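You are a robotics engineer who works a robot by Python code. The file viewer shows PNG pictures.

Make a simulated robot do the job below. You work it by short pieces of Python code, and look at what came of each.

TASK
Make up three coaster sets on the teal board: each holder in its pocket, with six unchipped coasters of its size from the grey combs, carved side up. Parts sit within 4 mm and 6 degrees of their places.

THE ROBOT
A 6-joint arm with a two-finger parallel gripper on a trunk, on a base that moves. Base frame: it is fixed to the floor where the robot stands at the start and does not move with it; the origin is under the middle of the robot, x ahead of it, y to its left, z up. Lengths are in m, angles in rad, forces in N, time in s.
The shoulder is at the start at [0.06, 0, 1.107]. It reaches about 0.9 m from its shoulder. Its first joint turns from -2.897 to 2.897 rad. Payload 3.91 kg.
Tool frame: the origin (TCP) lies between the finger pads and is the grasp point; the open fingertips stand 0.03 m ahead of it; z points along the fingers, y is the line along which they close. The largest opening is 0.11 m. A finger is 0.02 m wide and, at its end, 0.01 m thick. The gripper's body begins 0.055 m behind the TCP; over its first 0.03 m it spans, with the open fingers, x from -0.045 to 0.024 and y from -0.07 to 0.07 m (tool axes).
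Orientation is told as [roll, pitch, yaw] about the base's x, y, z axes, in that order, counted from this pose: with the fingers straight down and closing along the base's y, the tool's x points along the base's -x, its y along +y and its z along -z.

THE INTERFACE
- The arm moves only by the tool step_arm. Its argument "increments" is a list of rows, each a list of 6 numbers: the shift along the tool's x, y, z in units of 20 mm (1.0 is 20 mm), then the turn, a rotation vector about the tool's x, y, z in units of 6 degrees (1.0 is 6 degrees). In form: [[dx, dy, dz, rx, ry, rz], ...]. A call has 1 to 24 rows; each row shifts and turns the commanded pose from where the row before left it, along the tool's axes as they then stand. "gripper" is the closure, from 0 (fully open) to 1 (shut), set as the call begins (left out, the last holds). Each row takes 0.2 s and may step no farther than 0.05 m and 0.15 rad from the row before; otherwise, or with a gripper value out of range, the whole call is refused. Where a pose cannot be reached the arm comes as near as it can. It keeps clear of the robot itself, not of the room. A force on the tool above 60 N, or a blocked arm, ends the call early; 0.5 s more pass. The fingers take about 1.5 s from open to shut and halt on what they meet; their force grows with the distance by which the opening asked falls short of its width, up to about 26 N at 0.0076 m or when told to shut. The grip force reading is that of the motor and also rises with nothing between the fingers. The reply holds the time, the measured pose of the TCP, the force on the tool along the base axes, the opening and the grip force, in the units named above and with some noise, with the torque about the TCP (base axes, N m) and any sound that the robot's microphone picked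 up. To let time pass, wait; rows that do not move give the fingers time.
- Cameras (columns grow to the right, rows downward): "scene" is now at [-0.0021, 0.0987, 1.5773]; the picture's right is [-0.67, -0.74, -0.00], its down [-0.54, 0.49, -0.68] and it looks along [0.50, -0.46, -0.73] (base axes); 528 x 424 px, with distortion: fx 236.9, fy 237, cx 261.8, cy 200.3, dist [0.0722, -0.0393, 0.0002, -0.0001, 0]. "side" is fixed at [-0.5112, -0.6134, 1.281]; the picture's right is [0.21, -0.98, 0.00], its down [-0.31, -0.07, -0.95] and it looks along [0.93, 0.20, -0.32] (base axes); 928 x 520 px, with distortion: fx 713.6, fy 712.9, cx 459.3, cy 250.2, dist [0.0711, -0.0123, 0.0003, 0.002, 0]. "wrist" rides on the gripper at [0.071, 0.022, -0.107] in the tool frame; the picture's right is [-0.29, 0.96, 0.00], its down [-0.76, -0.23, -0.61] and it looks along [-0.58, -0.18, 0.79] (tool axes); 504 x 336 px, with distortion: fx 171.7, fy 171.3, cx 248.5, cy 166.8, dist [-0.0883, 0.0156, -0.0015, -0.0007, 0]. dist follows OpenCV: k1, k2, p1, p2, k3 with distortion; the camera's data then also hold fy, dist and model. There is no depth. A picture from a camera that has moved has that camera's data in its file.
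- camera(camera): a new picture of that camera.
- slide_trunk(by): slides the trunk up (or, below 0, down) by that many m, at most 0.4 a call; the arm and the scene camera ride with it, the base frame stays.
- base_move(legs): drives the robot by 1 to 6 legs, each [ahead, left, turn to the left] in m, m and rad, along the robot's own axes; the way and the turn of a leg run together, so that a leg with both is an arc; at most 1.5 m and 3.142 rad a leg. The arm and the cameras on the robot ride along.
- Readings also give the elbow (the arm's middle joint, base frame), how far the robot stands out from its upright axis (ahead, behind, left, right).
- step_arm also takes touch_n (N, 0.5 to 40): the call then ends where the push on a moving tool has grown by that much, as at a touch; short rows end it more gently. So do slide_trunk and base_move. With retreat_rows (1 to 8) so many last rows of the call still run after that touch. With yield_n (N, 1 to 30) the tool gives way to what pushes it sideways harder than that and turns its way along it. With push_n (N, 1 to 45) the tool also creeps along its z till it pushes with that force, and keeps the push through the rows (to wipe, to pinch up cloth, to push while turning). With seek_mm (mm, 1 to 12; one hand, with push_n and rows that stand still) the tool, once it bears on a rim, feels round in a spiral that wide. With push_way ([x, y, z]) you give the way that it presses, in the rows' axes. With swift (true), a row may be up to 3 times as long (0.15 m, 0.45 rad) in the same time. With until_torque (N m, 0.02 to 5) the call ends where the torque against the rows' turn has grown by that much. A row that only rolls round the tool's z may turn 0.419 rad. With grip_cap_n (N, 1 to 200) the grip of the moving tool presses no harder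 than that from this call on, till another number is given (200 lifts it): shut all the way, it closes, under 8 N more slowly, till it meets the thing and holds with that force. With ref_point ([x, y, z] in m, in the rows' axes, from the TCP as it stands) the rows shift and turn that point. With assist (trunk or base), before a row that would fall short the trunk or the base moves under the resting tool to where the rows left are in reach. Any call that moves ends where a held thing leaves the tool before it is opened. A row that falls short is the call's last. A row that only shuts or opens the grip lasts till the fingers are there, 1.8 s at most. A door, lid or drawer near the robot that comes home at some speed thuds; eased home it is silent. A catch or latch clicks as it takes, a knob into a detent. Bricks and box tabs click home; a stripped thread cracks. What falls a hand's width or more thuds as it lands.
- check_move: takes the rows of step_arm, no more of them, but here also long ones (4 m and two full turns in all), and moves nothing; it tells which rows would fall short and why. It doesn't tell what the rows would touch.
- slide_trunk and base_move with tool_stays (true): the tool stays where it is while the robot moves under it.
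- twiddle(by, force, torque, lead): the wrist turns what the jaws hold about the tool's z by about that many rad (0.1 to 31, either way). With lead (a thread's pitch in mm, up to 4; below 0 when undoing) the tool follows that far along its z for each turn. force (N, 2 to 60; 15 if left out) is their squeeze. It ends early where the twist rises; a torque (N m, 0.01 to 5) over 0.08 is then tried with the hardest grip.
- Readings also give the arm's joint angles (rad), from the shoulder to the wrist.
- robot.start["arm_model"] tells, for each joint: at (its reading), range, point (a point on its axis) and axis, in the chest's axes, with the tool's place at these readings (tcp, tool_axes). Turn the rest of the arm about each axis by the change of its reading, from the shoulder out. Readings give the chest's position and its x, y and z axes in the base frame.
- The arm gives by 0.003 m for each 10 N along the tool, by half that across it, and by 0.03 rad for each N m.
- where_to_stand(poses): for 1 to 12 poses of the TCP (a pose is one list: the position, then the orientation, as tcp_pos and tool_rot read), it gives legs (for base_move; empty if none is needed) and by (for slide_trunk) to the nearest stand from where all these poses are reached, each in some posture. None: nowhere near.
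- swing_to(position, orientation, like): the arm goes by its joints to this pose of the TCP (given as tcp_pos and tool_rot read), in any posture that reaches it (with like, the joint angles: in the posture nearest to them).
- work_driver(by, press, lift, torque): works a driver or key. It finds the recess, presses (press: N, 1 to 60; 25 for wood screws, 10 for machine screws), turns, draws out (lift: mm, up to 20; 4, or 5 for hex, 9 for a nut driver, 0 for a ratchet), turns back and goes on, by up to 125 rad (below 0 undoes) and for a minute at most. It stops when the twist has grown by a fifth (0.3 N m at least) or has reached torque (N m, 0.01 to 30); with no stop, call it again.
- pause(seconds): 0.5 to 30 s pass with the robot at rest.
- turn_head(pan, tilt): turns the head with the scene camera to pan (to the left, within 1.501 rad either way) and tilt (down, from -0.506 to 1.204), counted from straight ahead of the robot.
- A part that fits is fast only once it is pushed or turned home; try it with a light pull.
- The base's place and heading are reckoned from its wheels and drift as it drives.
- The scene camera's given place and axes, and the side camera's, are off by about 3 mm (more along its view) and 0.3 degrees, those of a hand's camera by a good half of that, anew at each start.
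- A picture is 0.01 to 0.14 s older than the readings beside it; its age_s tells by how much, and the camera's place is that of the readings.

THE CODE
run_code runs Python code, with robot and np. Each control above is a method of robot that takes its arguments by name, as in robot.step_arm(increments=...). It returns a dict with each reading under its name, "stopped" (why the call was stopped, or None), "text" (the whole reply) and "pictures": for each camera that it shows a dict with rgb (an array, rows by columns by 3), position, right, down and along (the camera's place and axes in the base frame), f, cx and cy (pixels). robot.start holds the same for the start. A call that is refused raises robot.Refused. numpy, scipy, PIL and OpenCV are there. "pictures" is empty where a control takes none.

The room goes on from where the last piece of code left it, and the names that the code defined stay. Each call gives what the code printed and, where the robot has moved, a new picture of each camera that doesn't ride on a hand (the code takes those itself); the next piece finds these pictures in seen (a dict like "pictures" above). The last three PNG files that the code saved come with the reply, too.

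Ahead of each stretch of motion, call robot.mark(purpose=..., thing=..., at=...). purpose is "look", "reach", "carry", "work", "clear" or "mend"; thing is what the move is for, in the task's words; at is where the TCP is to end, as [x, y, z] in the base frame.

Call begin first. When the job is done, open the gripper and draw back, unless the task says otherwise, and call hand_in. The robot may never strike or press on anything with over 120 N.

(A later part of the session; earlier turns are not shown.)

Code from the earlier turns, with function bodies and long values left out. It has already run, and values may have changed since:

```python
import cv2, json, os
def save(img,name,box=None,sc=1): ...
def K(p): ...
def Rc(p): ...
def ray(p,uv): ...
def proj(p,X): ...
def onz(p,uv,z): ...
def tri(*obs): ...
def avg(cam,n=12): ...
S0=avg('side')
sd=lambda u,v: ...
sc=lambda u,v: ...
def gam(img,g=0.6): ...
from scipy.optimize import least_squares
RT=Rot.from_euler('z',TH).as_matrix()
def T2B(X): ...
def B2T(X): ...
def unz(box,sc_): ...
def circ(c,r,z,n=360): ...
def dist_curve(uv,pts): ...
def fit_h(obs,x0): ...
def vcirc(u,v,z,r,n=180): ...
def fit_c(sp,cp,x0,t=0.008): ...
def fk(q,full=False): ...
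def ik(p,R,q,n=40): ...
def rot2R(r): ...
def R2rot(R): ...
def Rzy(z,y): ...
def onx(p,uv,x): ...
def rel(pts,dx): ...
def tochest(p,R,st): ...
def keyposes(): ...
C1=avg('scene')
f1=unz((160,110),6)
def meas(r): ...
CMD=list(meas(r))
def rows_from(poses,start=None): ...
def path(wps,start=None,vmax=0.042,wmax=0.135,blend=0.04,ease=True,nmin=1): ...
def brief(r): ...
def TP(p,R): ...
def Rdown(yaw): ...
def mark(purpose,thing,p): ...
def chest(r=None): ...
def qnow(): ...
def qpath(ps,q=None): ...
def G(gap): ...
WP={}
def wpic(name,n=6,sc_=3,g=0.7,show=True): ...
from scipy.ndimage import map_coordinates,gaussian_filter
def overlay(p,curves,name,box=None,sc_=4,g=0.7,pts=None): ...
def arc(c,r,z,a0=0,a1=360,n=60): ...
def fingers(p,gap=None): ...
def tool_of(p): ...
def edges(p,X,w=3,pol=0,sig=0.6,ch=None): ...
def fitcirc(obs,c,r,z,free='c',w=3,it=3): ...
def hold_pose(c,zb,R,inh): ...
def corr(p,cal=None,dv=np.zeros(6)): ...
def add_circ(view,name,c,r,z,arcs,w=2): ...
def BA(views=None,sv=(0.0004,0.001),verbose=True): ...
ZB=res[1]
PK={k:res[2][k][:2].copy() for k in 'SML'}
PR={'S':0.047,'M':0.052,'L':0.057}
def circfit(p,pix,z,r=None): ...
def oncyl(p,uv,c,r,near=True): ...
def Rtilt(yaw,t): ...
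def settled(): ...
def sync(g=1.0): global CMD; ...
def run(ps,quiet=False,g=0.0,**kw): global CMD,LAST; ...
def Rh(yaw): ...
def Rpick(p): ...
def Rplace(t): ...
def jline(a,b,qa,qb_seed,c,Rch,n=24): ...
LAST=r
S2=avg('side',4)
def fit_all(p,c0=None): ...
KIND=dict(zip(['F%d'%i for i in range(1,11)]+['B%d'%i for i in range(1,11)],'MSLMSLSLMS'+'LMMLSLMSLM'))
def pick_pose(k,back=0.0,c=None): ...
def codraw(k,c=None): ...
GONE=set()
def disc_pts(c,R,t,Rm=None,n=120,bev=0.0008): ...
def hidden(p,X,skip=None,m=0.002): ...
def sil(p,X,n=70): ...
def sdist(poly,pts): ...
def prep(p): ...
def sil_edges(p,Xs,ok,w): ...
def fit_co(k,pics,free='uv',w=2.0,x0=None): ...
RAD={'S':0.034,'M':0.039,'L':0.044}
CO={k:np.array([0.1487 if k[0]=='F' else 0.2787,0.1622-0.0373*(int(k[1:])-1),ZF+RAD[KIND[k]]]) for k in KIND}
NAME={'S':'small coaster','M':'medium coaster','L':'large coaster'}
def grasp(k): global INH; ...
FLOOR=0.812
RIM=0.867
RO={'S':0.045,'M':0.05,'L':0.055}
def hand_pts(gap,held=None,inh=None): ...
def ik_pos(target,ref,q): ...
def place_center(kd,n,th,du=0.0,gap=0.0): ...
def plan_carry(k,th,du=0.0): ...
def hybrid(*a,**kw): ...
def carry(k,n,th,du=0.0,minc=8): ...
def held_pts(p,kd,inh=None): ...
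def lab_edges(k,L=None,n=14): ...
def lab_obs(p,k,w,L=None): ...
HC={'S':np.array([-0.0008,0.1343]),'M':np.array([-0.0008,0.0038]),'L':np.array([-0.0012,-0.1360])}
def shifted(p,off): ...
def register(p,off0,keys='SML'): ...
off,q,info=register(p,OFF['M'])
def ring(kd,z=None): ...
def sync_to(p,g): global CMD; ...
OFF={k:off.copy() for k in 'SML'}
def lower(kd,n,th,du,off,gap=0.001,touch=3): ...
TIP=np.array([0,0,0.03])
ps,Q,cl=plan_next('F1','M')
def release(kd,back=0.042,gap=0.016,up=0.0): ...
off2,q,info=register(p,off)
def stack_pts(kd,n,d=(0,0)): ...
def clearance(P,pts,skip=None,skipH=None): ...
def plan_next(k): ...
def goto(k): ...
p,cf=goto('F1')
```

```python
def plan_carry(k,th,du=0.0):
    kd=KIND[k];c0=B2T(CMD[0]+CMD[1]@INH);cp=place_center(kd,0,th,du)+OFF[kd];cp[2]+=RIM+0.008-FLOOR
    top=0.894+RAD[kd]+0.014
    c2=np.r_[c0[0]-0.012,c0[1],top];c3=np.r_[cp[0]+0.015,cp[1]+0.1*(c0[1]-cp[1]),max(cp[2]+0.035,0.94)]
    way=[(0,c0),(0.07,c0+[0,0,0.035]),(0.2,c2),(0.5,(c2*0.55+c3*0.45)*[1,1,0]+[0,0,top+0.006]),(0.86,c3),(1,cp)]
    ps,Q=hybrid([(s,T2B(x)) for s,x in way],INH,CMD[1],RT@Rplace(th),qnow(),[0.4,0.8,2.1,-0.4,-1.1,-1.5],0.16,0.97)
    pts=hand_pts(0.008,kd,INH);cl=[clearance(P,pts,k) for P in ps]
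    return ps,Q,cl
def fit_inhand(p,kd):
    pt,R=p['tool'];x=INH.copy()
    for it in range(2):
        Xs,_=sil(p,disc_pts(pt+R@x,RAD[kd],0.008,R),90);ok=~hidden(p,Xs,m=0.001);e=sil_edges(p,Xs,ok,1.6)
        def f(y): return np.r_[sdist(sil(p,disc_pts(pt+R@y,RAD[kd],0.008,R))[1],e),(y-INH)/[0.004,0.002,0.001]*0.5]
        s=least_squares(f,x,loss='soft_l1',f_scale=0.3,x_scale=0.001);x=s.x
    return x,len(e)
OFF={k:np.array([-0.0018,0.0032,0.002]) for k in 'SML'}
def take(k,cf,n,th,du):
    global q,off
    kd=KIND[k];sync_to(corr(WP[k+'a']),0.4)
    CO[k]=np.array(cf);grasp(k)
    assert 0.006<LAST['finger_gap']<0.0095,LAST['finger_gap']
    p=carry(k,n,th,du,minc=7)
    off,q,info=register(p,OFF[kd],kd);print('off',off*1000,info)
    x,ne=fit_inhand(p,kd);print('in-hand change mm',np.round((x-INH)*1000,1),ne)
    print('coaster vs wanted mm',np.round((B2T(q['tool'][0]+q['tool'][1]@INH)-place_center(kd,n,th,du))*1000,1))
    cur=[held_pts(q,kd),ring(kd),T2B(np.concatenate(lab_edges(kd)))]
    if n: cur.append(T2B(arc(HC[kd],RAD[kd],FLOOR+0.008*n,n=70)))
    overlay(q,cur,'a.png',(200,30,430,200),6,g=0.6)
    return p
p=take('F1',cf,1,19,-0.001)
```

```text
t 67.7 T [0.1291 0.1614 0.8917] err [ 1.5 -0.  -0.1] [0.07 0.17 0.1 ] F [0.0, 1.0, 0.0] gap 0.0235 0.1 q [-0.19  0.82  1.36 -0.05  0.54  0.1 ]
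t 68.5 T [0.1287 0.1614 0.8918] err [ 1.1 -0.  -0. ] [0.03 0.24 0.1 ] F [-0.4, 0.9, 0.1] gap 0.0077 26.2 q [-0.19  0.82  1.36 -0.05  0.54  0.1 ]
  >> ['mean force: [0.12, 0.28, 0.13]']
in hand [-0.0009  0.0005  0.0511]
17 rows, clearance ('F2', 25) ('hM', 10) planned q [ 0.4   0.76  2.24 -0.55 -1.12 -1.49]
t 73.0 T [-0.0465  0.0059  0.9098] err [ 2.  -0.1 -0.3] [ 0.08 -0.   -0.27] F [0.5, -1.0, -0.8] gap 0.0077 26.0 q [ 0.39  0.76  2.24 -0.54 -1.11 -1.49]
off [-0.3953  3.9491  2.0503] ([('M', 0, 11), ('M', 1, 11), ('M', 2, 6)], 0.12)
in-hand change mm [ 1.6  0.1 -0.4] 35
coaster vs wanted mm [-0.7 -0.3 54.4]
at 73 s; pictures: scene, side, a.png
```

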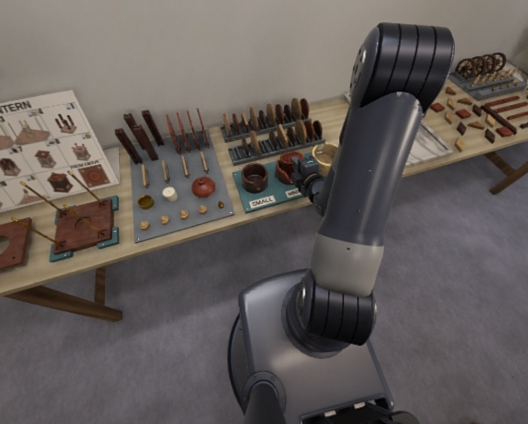

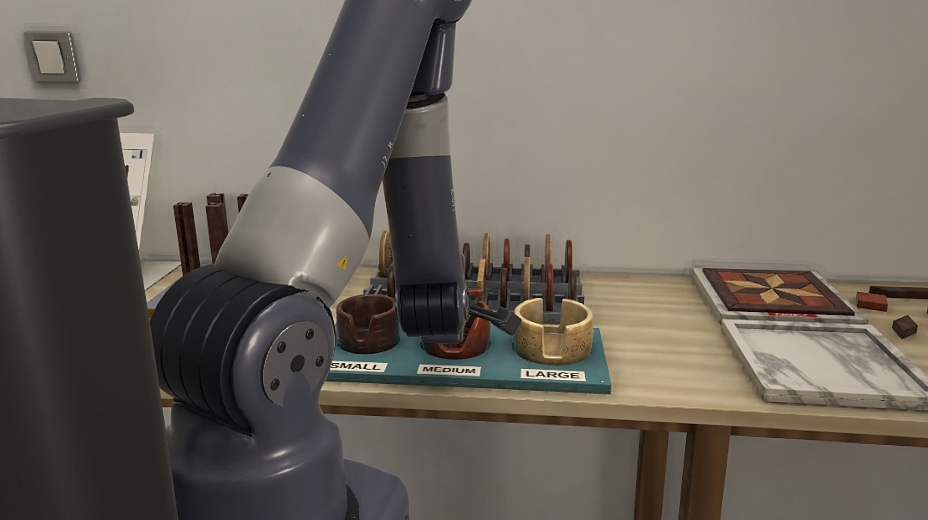

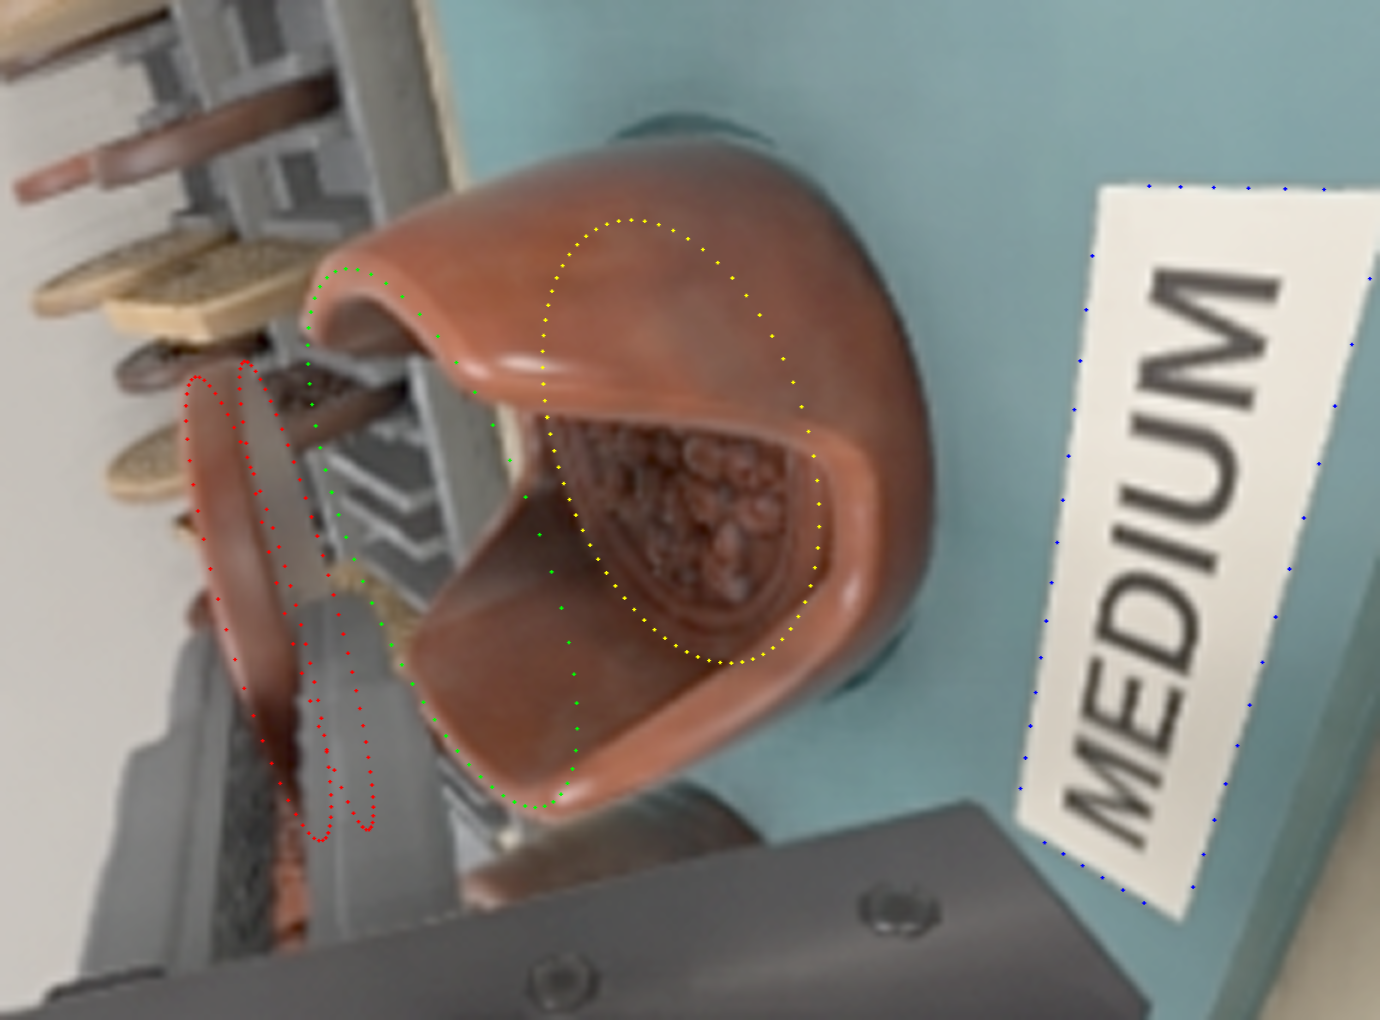

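```python
def lay(k,p,n,th,du,gap=-0.001,ih=0.6,ropen=0.016,back=0.042,up=0.0,look=True):
    global INH
    kd=KIND[k];x,ne=fit_inhand(p,kd);d=np.clip(x-INH,-0.002,0.002);INH=INH+ih*d*[1,0,0.5]
    off,q,info=register(p,OFF[kd],kd);OFF[kd]=0.5*OFF[kd]+0.5*off
    sync_to(p,0.5)
    r=lower(kd,n,th,du,OFF[kd],gap=gap)
    p=corr(wpic(k+'d',n=3,show=False));o2,q,info=register(p,OFF[kd],kd)
    e=(B2T(q['tool'][0]+q['tool'][1]@INH)-place_center(kd,n,th,du))*1000;print('at release, vs wanted mm',np.round(e,1),'off',np.round(o2*1000,1))
    if r['stopped'] and e[2]>3.5:
        overlay(q,[held_pts(q,kd),ring(kd)],'c.png',(150,20,400,220),5);raise RuntimeError('touched early')
    release(kd,back,ropen,up)
    p=corr(wpic(k+'e',n=3,show=False));o2,q,info=register(p,OFF[kd],kd)
    overlay(q,[T2B(arc(HC[kd],RAD[kd],FLOOR+0.008*(n+1),n=70))],'c.png',(180,60,320,190),7,g=0.55)
lay('F1',p,1,19,-0.001)
p,cf=goto('F9')
```

```text
t 75.9 T [-0.0466  0.007   0.8558] err [ 1.  -0.3  1.7] [-0.01 -0.41 -0.28] F [-0.9, -0.2, 1.9] gap 0.0077 26.5 q [ 0.38  0.98  2.19 -0.5  -1.27 -1.58]
at release, vs wanted mm [-0.1 -0.3  0.2] off [-1.3  3.5  2. ]
t 76.6 T [-0.0467  0.0085  0.8541] err [ 1.   1.1 -0. ] [ 0.07 -0.29 -0.17] F [0.2, -0.2, -0.5] gap 0.0163 0.3 q [ 0.38  0.99  2.19 -0.5  -1.27 -1.59]
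  >> ['mean force: [0.22, -0.18, 0.56]']
t 77.5 T [-0.0886  0.0085  0.856 ] err [1.  1.1 1.9] [ 0.1  -0.29 -0.28] F [-0.8, 0.3, 0.9] gap 0.0162 0.2 q [ 0.48  1.01  2.29 -0.57 -1.38 -1.66]
16 rows, clearance ('hM', 10) ('F8', 17) planned q [ 0.38  0.88  1.13  0.28  0.78 -0.66]
t 81.7 T [ 0.1127 -0.1368  0.9267] err [ 0.2 -0.6  0.2] [-0.05 -0.12 -0.04] F [0.4, -0.8, -1.1] gap 0.024 0.0 q [ 0.38  0.88  1.13  0.28  0.78 -0.67]
F9 fit (array([ 0.1471, -0.1352,  0.8452,  0.039 ,  0.008 ]), 0.34, 31) shift mm [-1.6  1.   0. ]
at 82 s; pictures: scene, side, c.png, a.png, b.png
```

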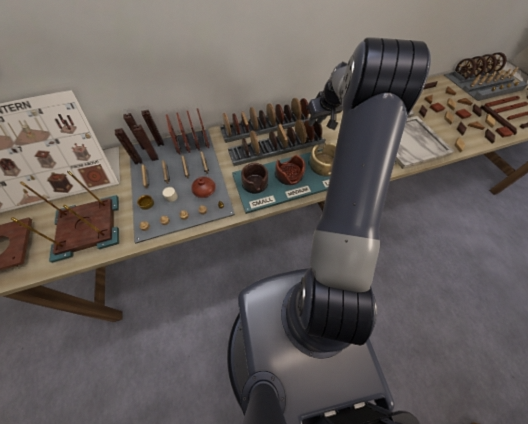

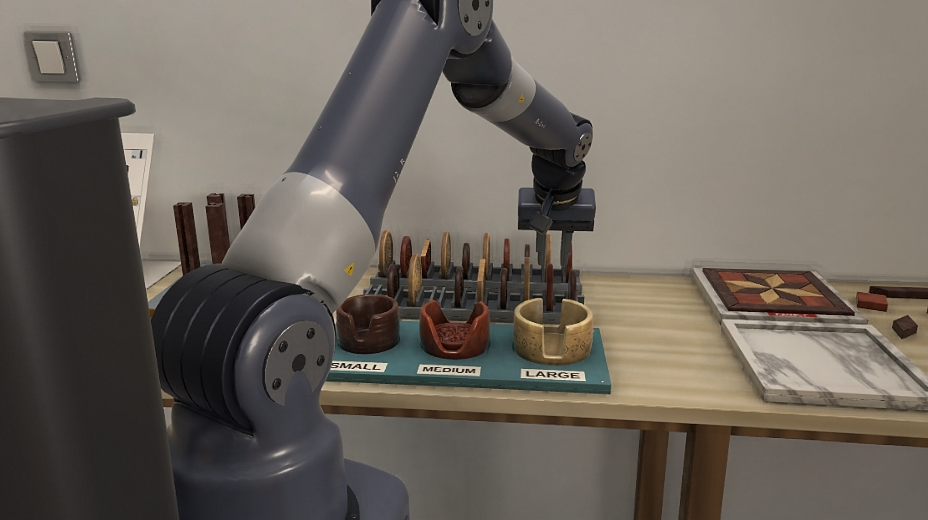

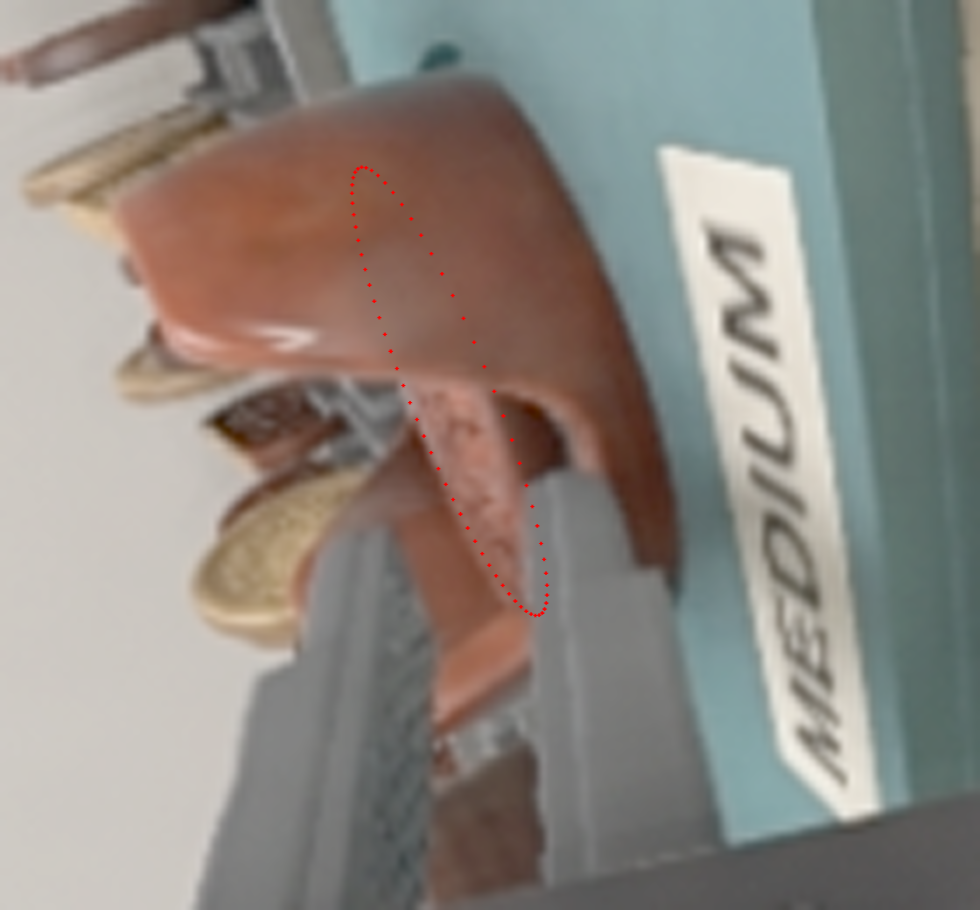

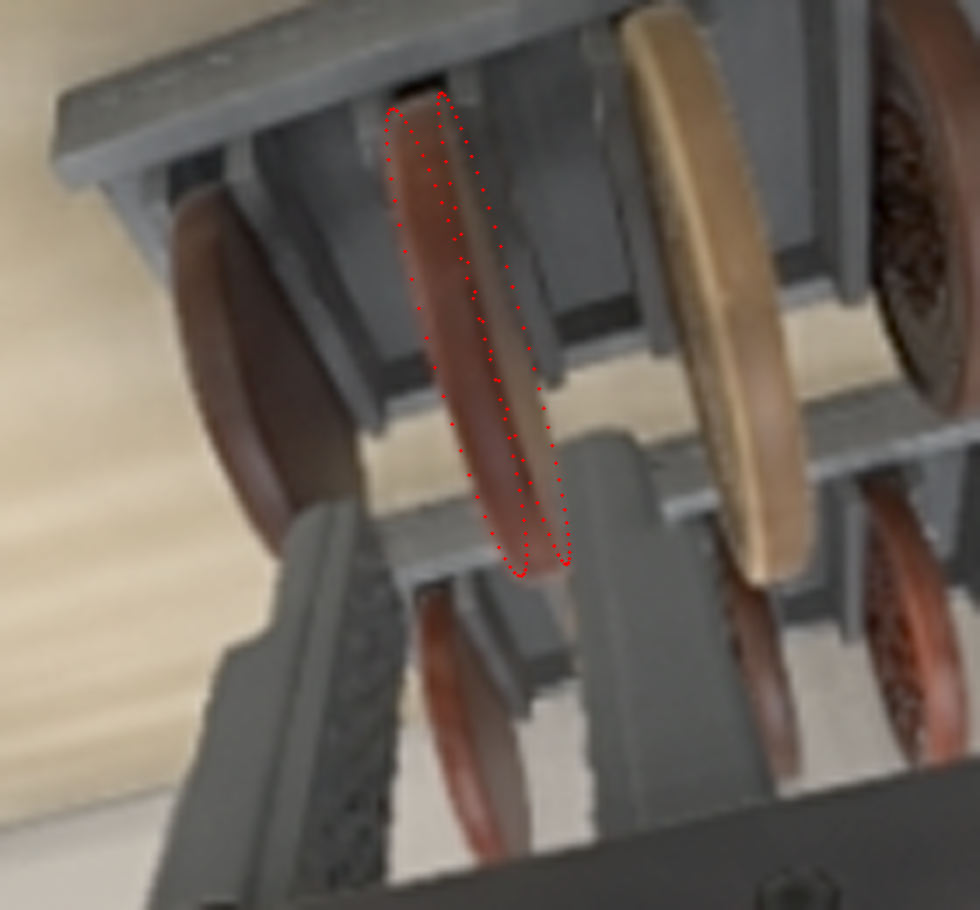

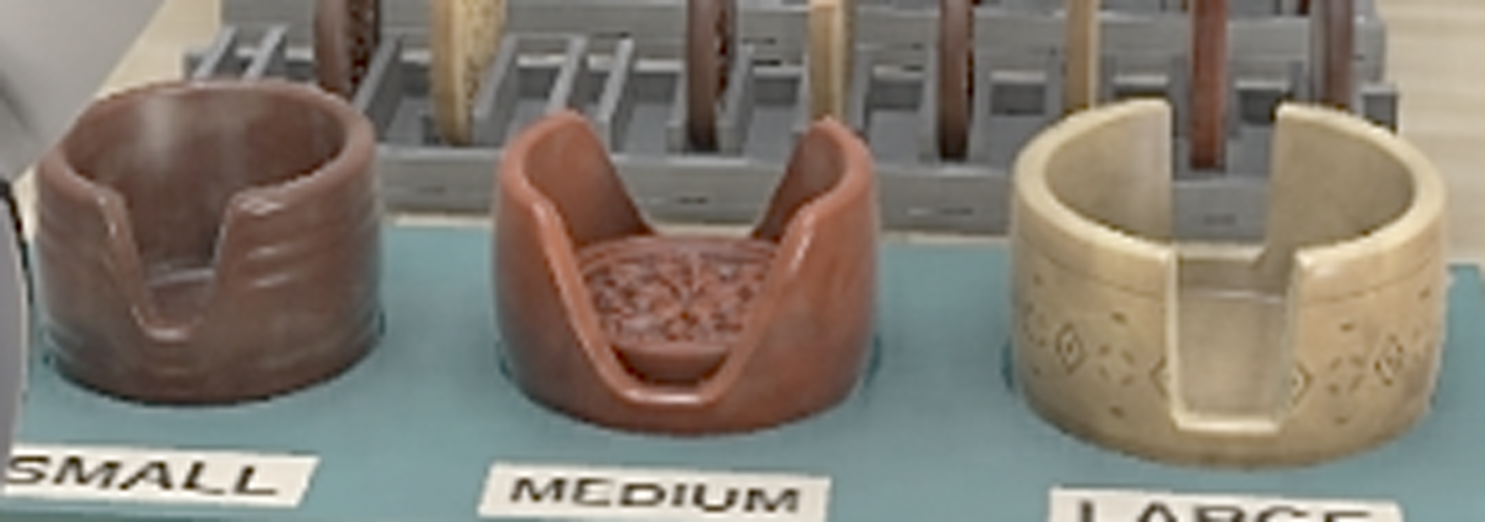

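```python
def side_off():
    S=dict(S0);S['tool']=(np.array([0,0,5.]),np.eye(3));S['gap']=0.01
    return S
# side camera offset from the labels and pockets of the first picture
Sq=side_off()
for k in 'SML': print(k,fitcirc([(S0,-80,80,0)],PK[k]+[0.003,-0.004],PR[k],ZB,'',2))
print(B2T(onz(S0,[sd(116,559),sd(333,568),sd(342,535),sd(131,528),sd(445,573),sd(666,581),sd(668,548),sd(450,541),sd(808,590),sd(1034,600),sd(1030,565),sd(808,556)],ZB)))
Sn=avg('side',6)
save(gam(Sn['rgb'],0.55),'a.png',(415,295,495,365),16)
q=register(corr(WP['F1e']),OFF['M'],'M')[1]
overlay(q,[T2B(arc(HC['M'],0.039,0.828,n=70)),T2B(arc(HC['M'],0.039,0.820,n=70))],'b.png',(225,100,280,160),20,g=0.45)
```

```text
S (array([-0.0011,  0.1303,  0.047 ,  0.8113]), 0.26, 53)
M (array([-0.0001,  0.0002,  0.052 ,  0.8113]), 0.27, 53)
L (array([ 0.0013, -0.1404,  0.057 ,  0.8113]), 0.24, 53)
[[-0.0981  0.1726  0.8113]
 [-0.0979  0.0867  0.8113]
 [-0.0708  0.0883  0.8113]
 [-0.0723  0.1737  0.8113]
 [-0.0979  0.0428  0.8113]
 [-0.0963 -0.0428  0.8113]
 [-0.0696 -0.0419  0.8113]
 [-0.0719  0.0447  0.8113]
 [-0.098  -0.0972  0.8113]
 [-0.0971 -0.1822  0.8113]
 [-0.0696 -0.1827  0.8113]
 [-0.0709 -0.0969  0.8113]]
at 82 s; pictures: a.png, b.png
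```

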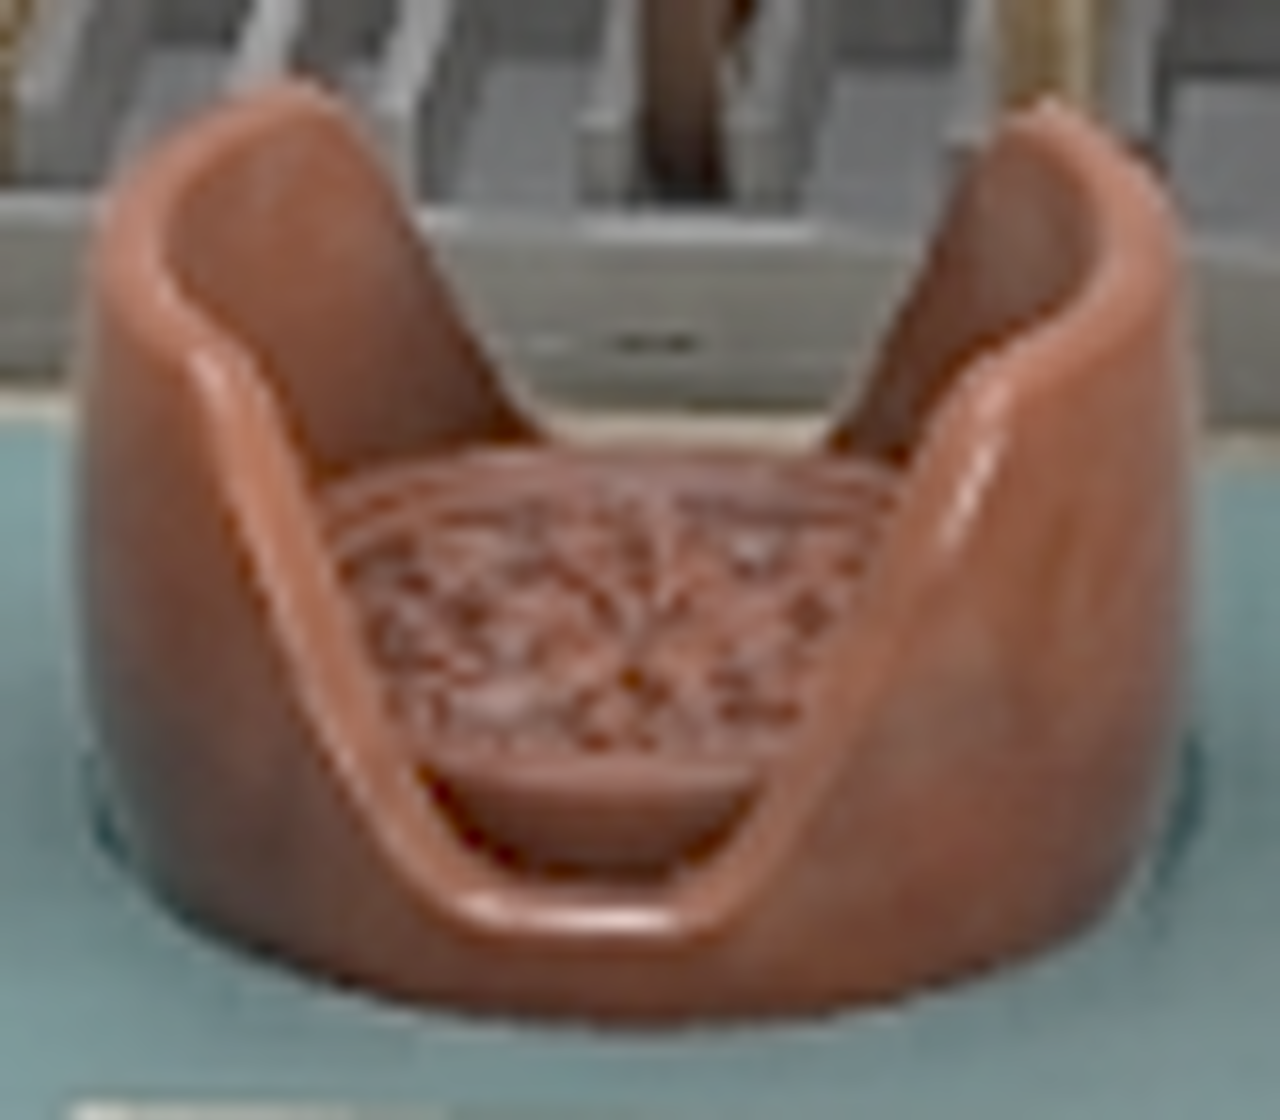

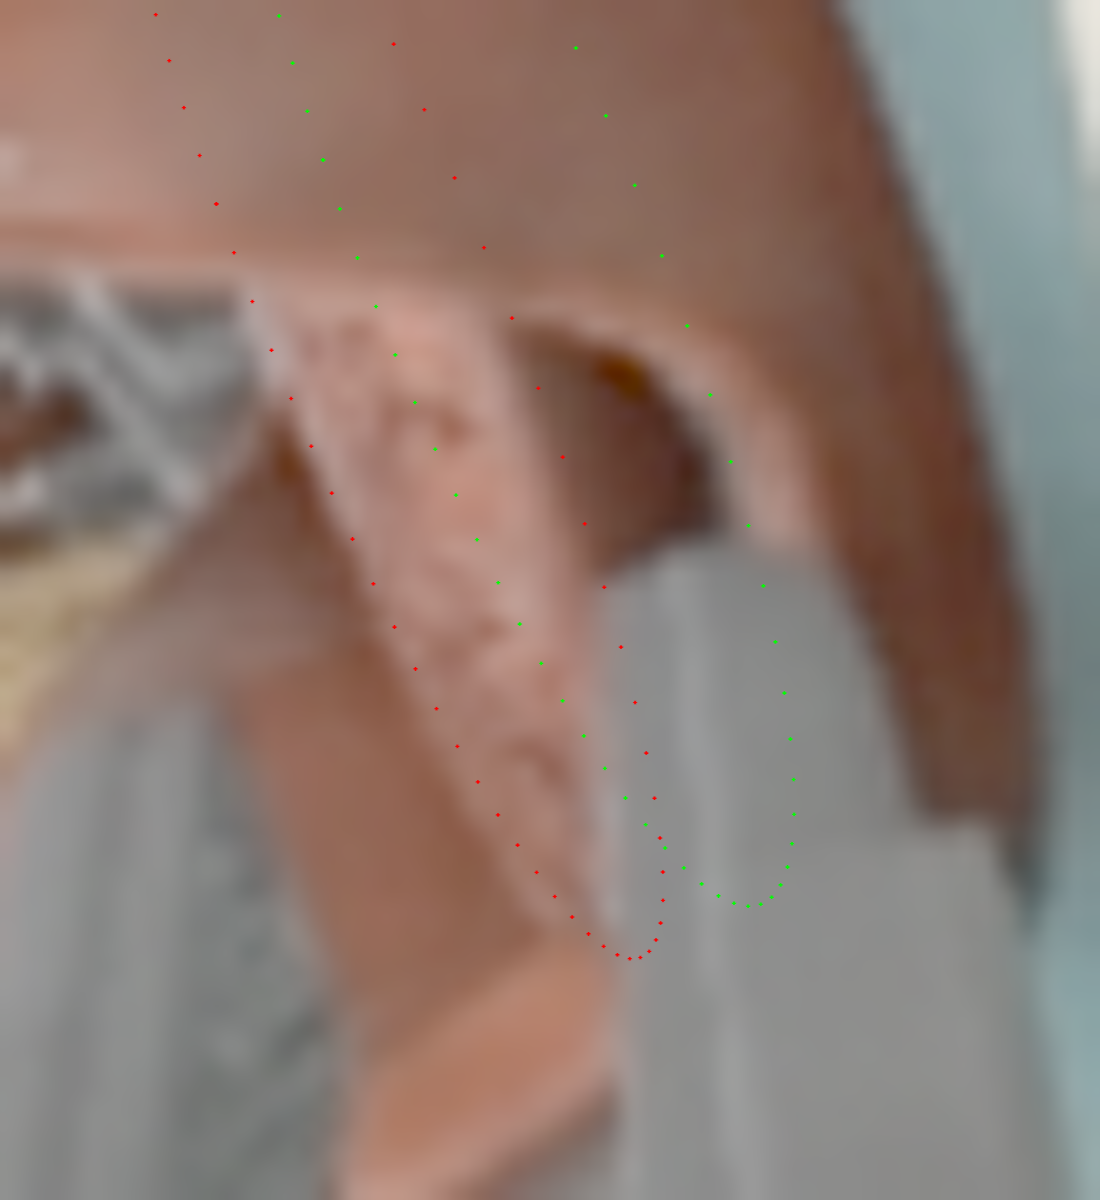

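```python
SOFF=np.array([0.0007,-0.004,0.0])
def sideB(S): 
    q=dict(S);q['position']=S['position']-RT@SOFF;return q
def shift_of(Sa,Sb,box,mask=None):
    a=cv2.cvtColor(Sa['rgb'],cv2.COLOR_RGB2GRAY).astype(np.float32);b=cv2.cvtColor(Sb['rgb'],cv2.COLOR_RGB2GRAY).astype(np.float32)
    f=lambda S:(S['rgb'][...,0].astype(np.float32)-S['rgb'][...,2])
    a=f(Sa);b=f(Sb);x0,y0,x1,y1=box;Y,X=np.mgrid[y0:y1,x0:x1].astype(float)
    s=least_squares(lambda d:(map_coordinates(b,[Y+d[1],X+d[0]],order=3)*d[2]-a[y0:y1,x0:x1]).ravel(),[0,0,1],loss='soft_l1',f_scale=3);return np.round(s.x[:2],2)
for nm,bx in [('M left',(417,325,434,356)),('M right',(478,325,494,356)),('M front',(436,353,476,362)),('L',(510,335,596,368)),('S',(340,330,402,357))]: print(nm,shift_of(S2,Sn,bx))
overlay(sideB(Sn),[T2B(arc(HC['M'],0.039,0.828,n=70)),T2B(arc(HC['M'],0.039,0.820,n=70)),ring('M'),T2B(arc(PK['M'],0.052,ZB))],'a.png',(415,295,495,365),16,g=0.55)
```

```text
M left [-0.81  0.23]
M right [-0.73  0.61]
M front [-0.94  0.28]
L [-0.08  0.1 ]
S [-0.26 -0.13]
at 82 s; pictures: a.png
```

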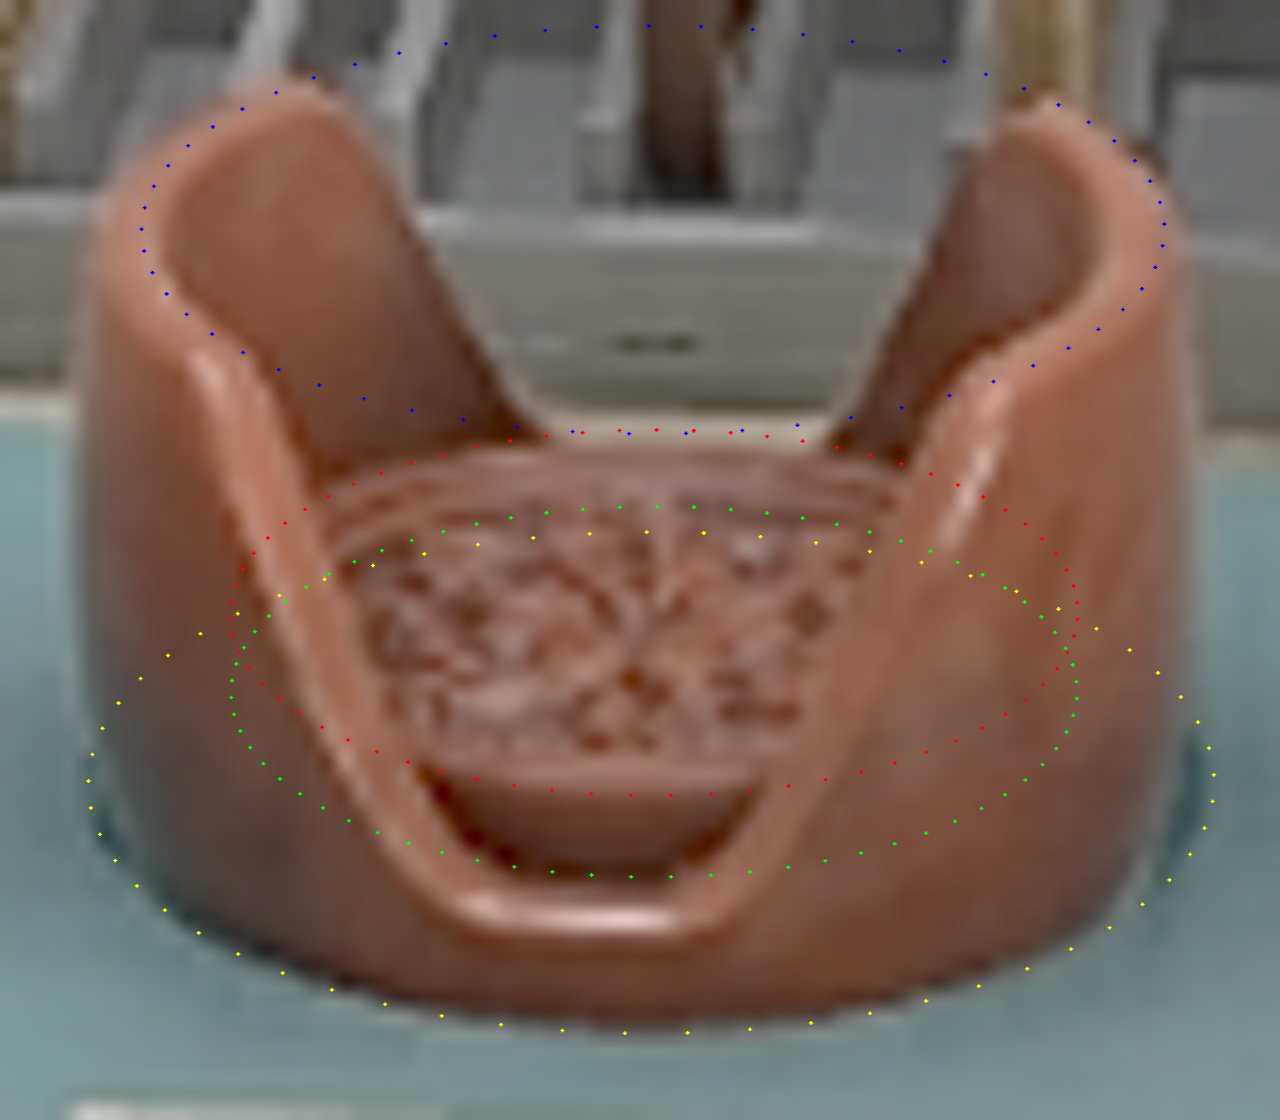

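```python
def holder_side(q,kd,zs=(0.835,0.858)):
    """distance of the holder's right outline from its model axis"""
    o=B2T(q['position']);d=HC[kd]-o[:2];D=np.linalg.norm(d);d/=D;n=np.array([d[1],-d[0]]);r=RO[kd]
    s=r/D;tp=HC[kd]+r*(n*np.sqrt(1-s*s)-d*s)
    X=T2B(np.c_[np.tile(tp,(12,1)),np.linspace(*zs,12)]);e=sil_edges(q,X,np.r_[False,np.ones(10,bool),False],3)
    rr=ray(q,e)@RT;rr=rr[:,:2]/np.linalg.norm(rr[:,:2],axis=1)[:,None];w=HC[kd]-o[:2]
    return np.round(np.median(np.abs(rr[:,0]*w[1]-rr[:,1]*w[0]))*1000,1),np.round(n,2)
for nm in ['F4c','F4d','F4e','F1c','F1d','F1e']:
    o_,q,_=register(corr(WP[nm]),OFF['M'],'M');print(nm,np.round(o_*1000,1),holder_side(q,'M'),'tip',B2T(q['tool'][0]+q['tool'][1]@TIP))
```

```text
F4c [-1.7  3.7  2. ] (np.float64(50.9), array([ 0.43, -0.9 ])) tip [-0.0217  0.0019  0.9018]
F4d [-1.4  3.4  2.7] (np.float64(50.4), array([ 0.43, -0.9 ])) tip [-0.0187  0.0027  0.8368]
F4e [-2.4  2.4  2.1] (np.float64(49.8), array([ 0.35, -0.94])) tip [-0.0595  0.0032  0.8359]
F1c [-0.4  3.9  2.1] (np.float64(49.8), array([ 0.42, -0.91])) tip [-0.019   0.0026  0.8977]
F1d [-1.3  3.5  2. ] (np.float64(50.2), array([ 0.42, -0.91])) tip [-0.0183  0.0036  0.8434]
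F1e [-4.3  3.2  4.1] (np.float64(49.1), array([ 0.34, -0.94])) tip [-0.0578  0.0048  0.8414]
at 82 s; pictures: none, as the robot has not moved
```

```python
HC['M']=np.array([-0.0014,0.0046])
p=take('F9',cf,2,18,-0.0005)
```

```text
t 83.0 T [ 0.1262 -0.1357  0.8917] err [-0.1 -0.4 -0. ] [ 0.03 -0.21 -0.03] F [-0.2, 0.3, 0.7] gap 0.024 0.1 q [ 0.36  0.96  1.1   0.29  0.73 -0.67]
t 83.7 T [ 0.1262 -0.1355  0.8918] err [-0.1 -0.3  0. ] [ 0.06 -0.14 -0.02] F [-0.3, 0.1, 0.2] gap 0.0077 25.7 q [ 0.36  0.96  1.1   0.29  0.73 -0.67]
  >> ['mean force: [-0.17, 0.16, 0.06]']
in hand [-0.0005  0.0002  0.052 ]
17 rows, clearance ('F8', 18) ('hM', 10) planned q [ 0.39  0.78  2.25 -0.54 -1.16 -1.51]
t 87.6 T [-0.0498  0.0082  0.9094] err [-0.4  0.5  0.4] [ 0.02 -0.04 -0.44] F [-0.6, 0.6, 0.0] gap 0.0077 27.0 q [ 0.38  0.78  2.25 -0.52 -1.16 -1.51]
off [-0.0591  2.9469  2.215 ] ([('M', 0, 12), ('M', 1, 12), ('M', 2, 6)], 0.11)
in-hand change mm [ 0.4  0.4 -0.5] 42
coaster vs wanted mm [-0.9  0.8 46.7]
at 88 s; pictures: scene, side, a.png
```

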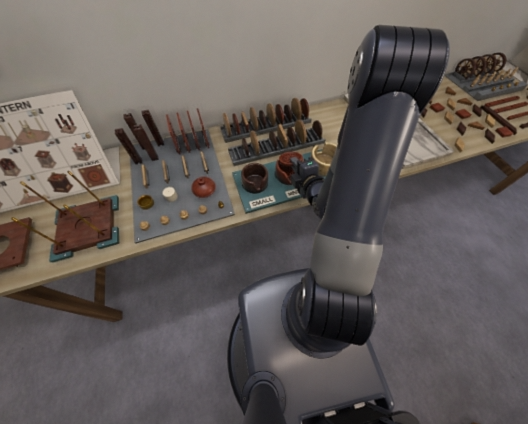

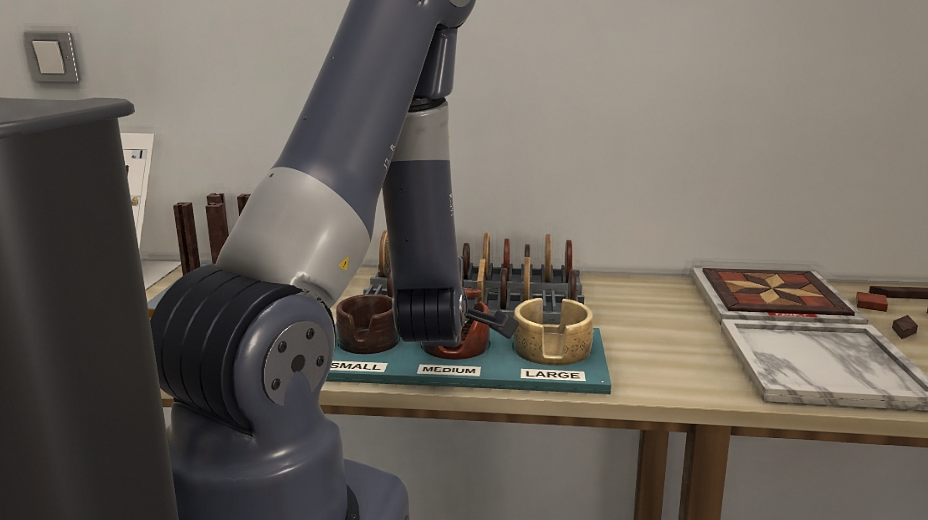

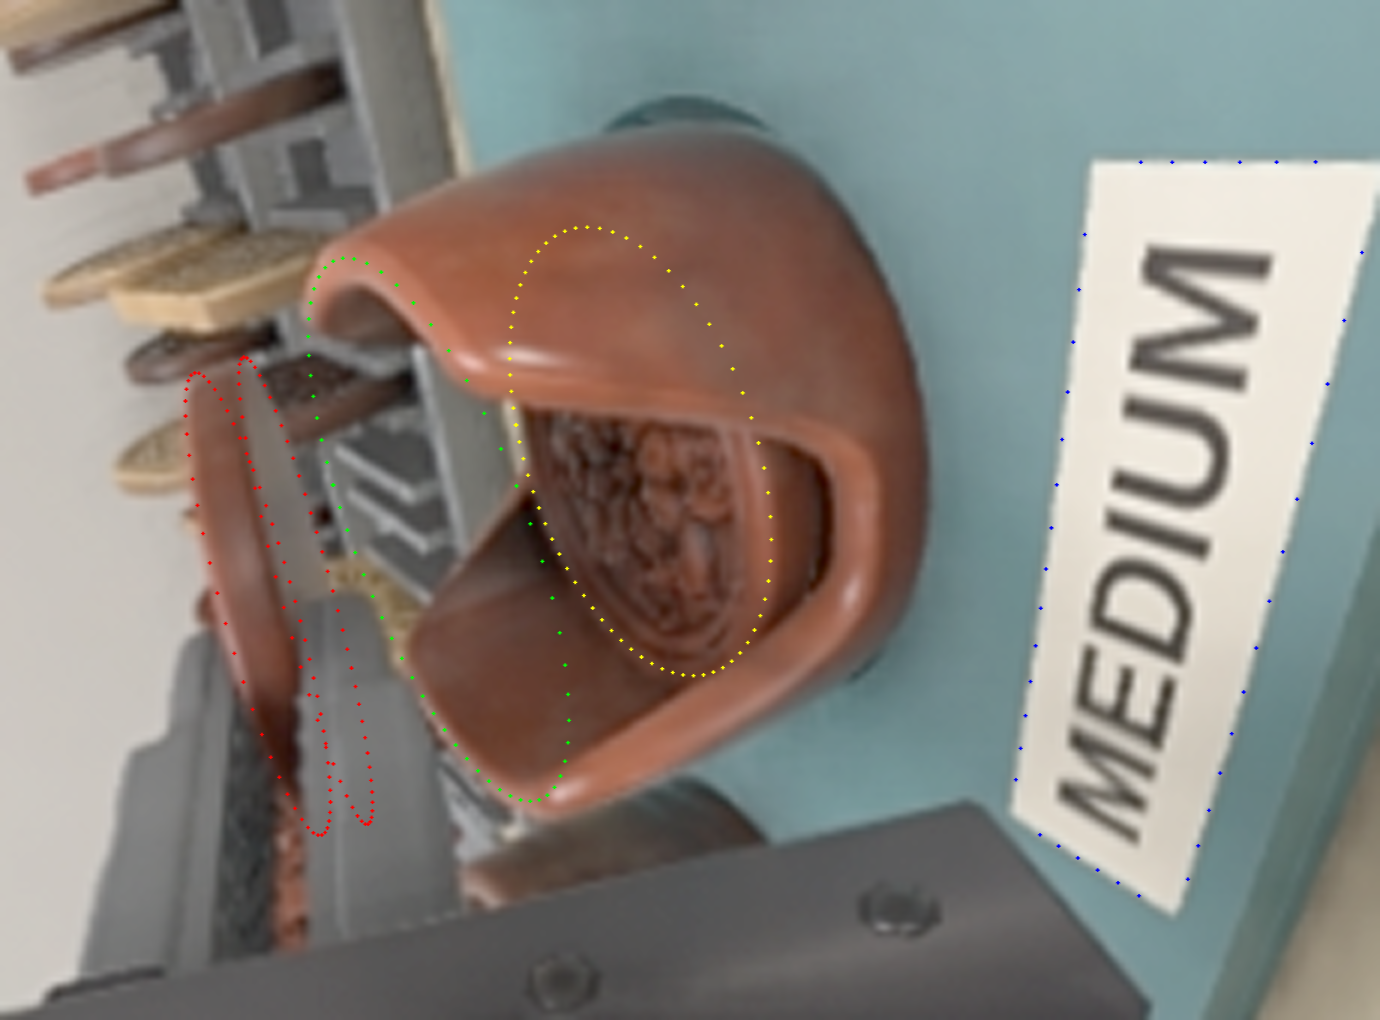

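```python
lay('F9',p,2,18,-0.0005,gap=0.0003,ropen=0.0145,back=0.040)
p,cf=goto('B10')
```

```text
t 90.6 T [-0.0479  0.0067  0.8638] err [ 0.8 -0.9  1.5] [-0.03 -0.13 -0.05] F [0.0, 0.1, 0.8] gap 0.0077 26.0 q [ 0.39  0.96  2.2  -0.51 -1.28 -1.58]
at release, vs wanted mm [-0.1 -0.2  0.9] off [-0.7  3.9  2.4]
t 91.3 T [-0.0484  0.0076  0.8628] err [ 0.3 -0.   0.5] [-0.03 -0.12  0.02] F [-0.3, 0.0, 0.3] gap 0.0149 0.3 q [ 0.39  0.97  2.2  -0.51 -1.28 -1.58]
  >> ['mean force: [0.14, 0.01, 0.25]']
t 92.1 T [-0.0884  0.0071  0.8637] err [ 0.3 -0.5  1.4] [ 0.05 -0.12  0.03] F [0.4, 0.2, -0.8] gap 0.0148 0.1 q [ 0.48  0.99  2.29 -0.58 -1.37 -1.65]
15 rows, clearance ('hM', 14) ('B9', 17) planned q [ 0.36  1.2   0.56  0.32  0.9  -0.62]
t 95.6 T [ 0.2311 -0.1737  0.9189] err [-0.4 -0.2 -1.8] [ 0.12  0.2  -0.19] F [0.4, 0.1, 0.5] gap 0.0239 0.1 q [ 0.36  1.2   0.56  0.32  0.9  -0.61]
B10 fit (array([ 0.2793, -0.1736,  0.8452,  0.039 ,  0.008 ]), 0.11, 33) shift mm [ 0.6 -0.1  0. ]
at 96 s; pictures: scene, side, c.png, a.png, b.png
```

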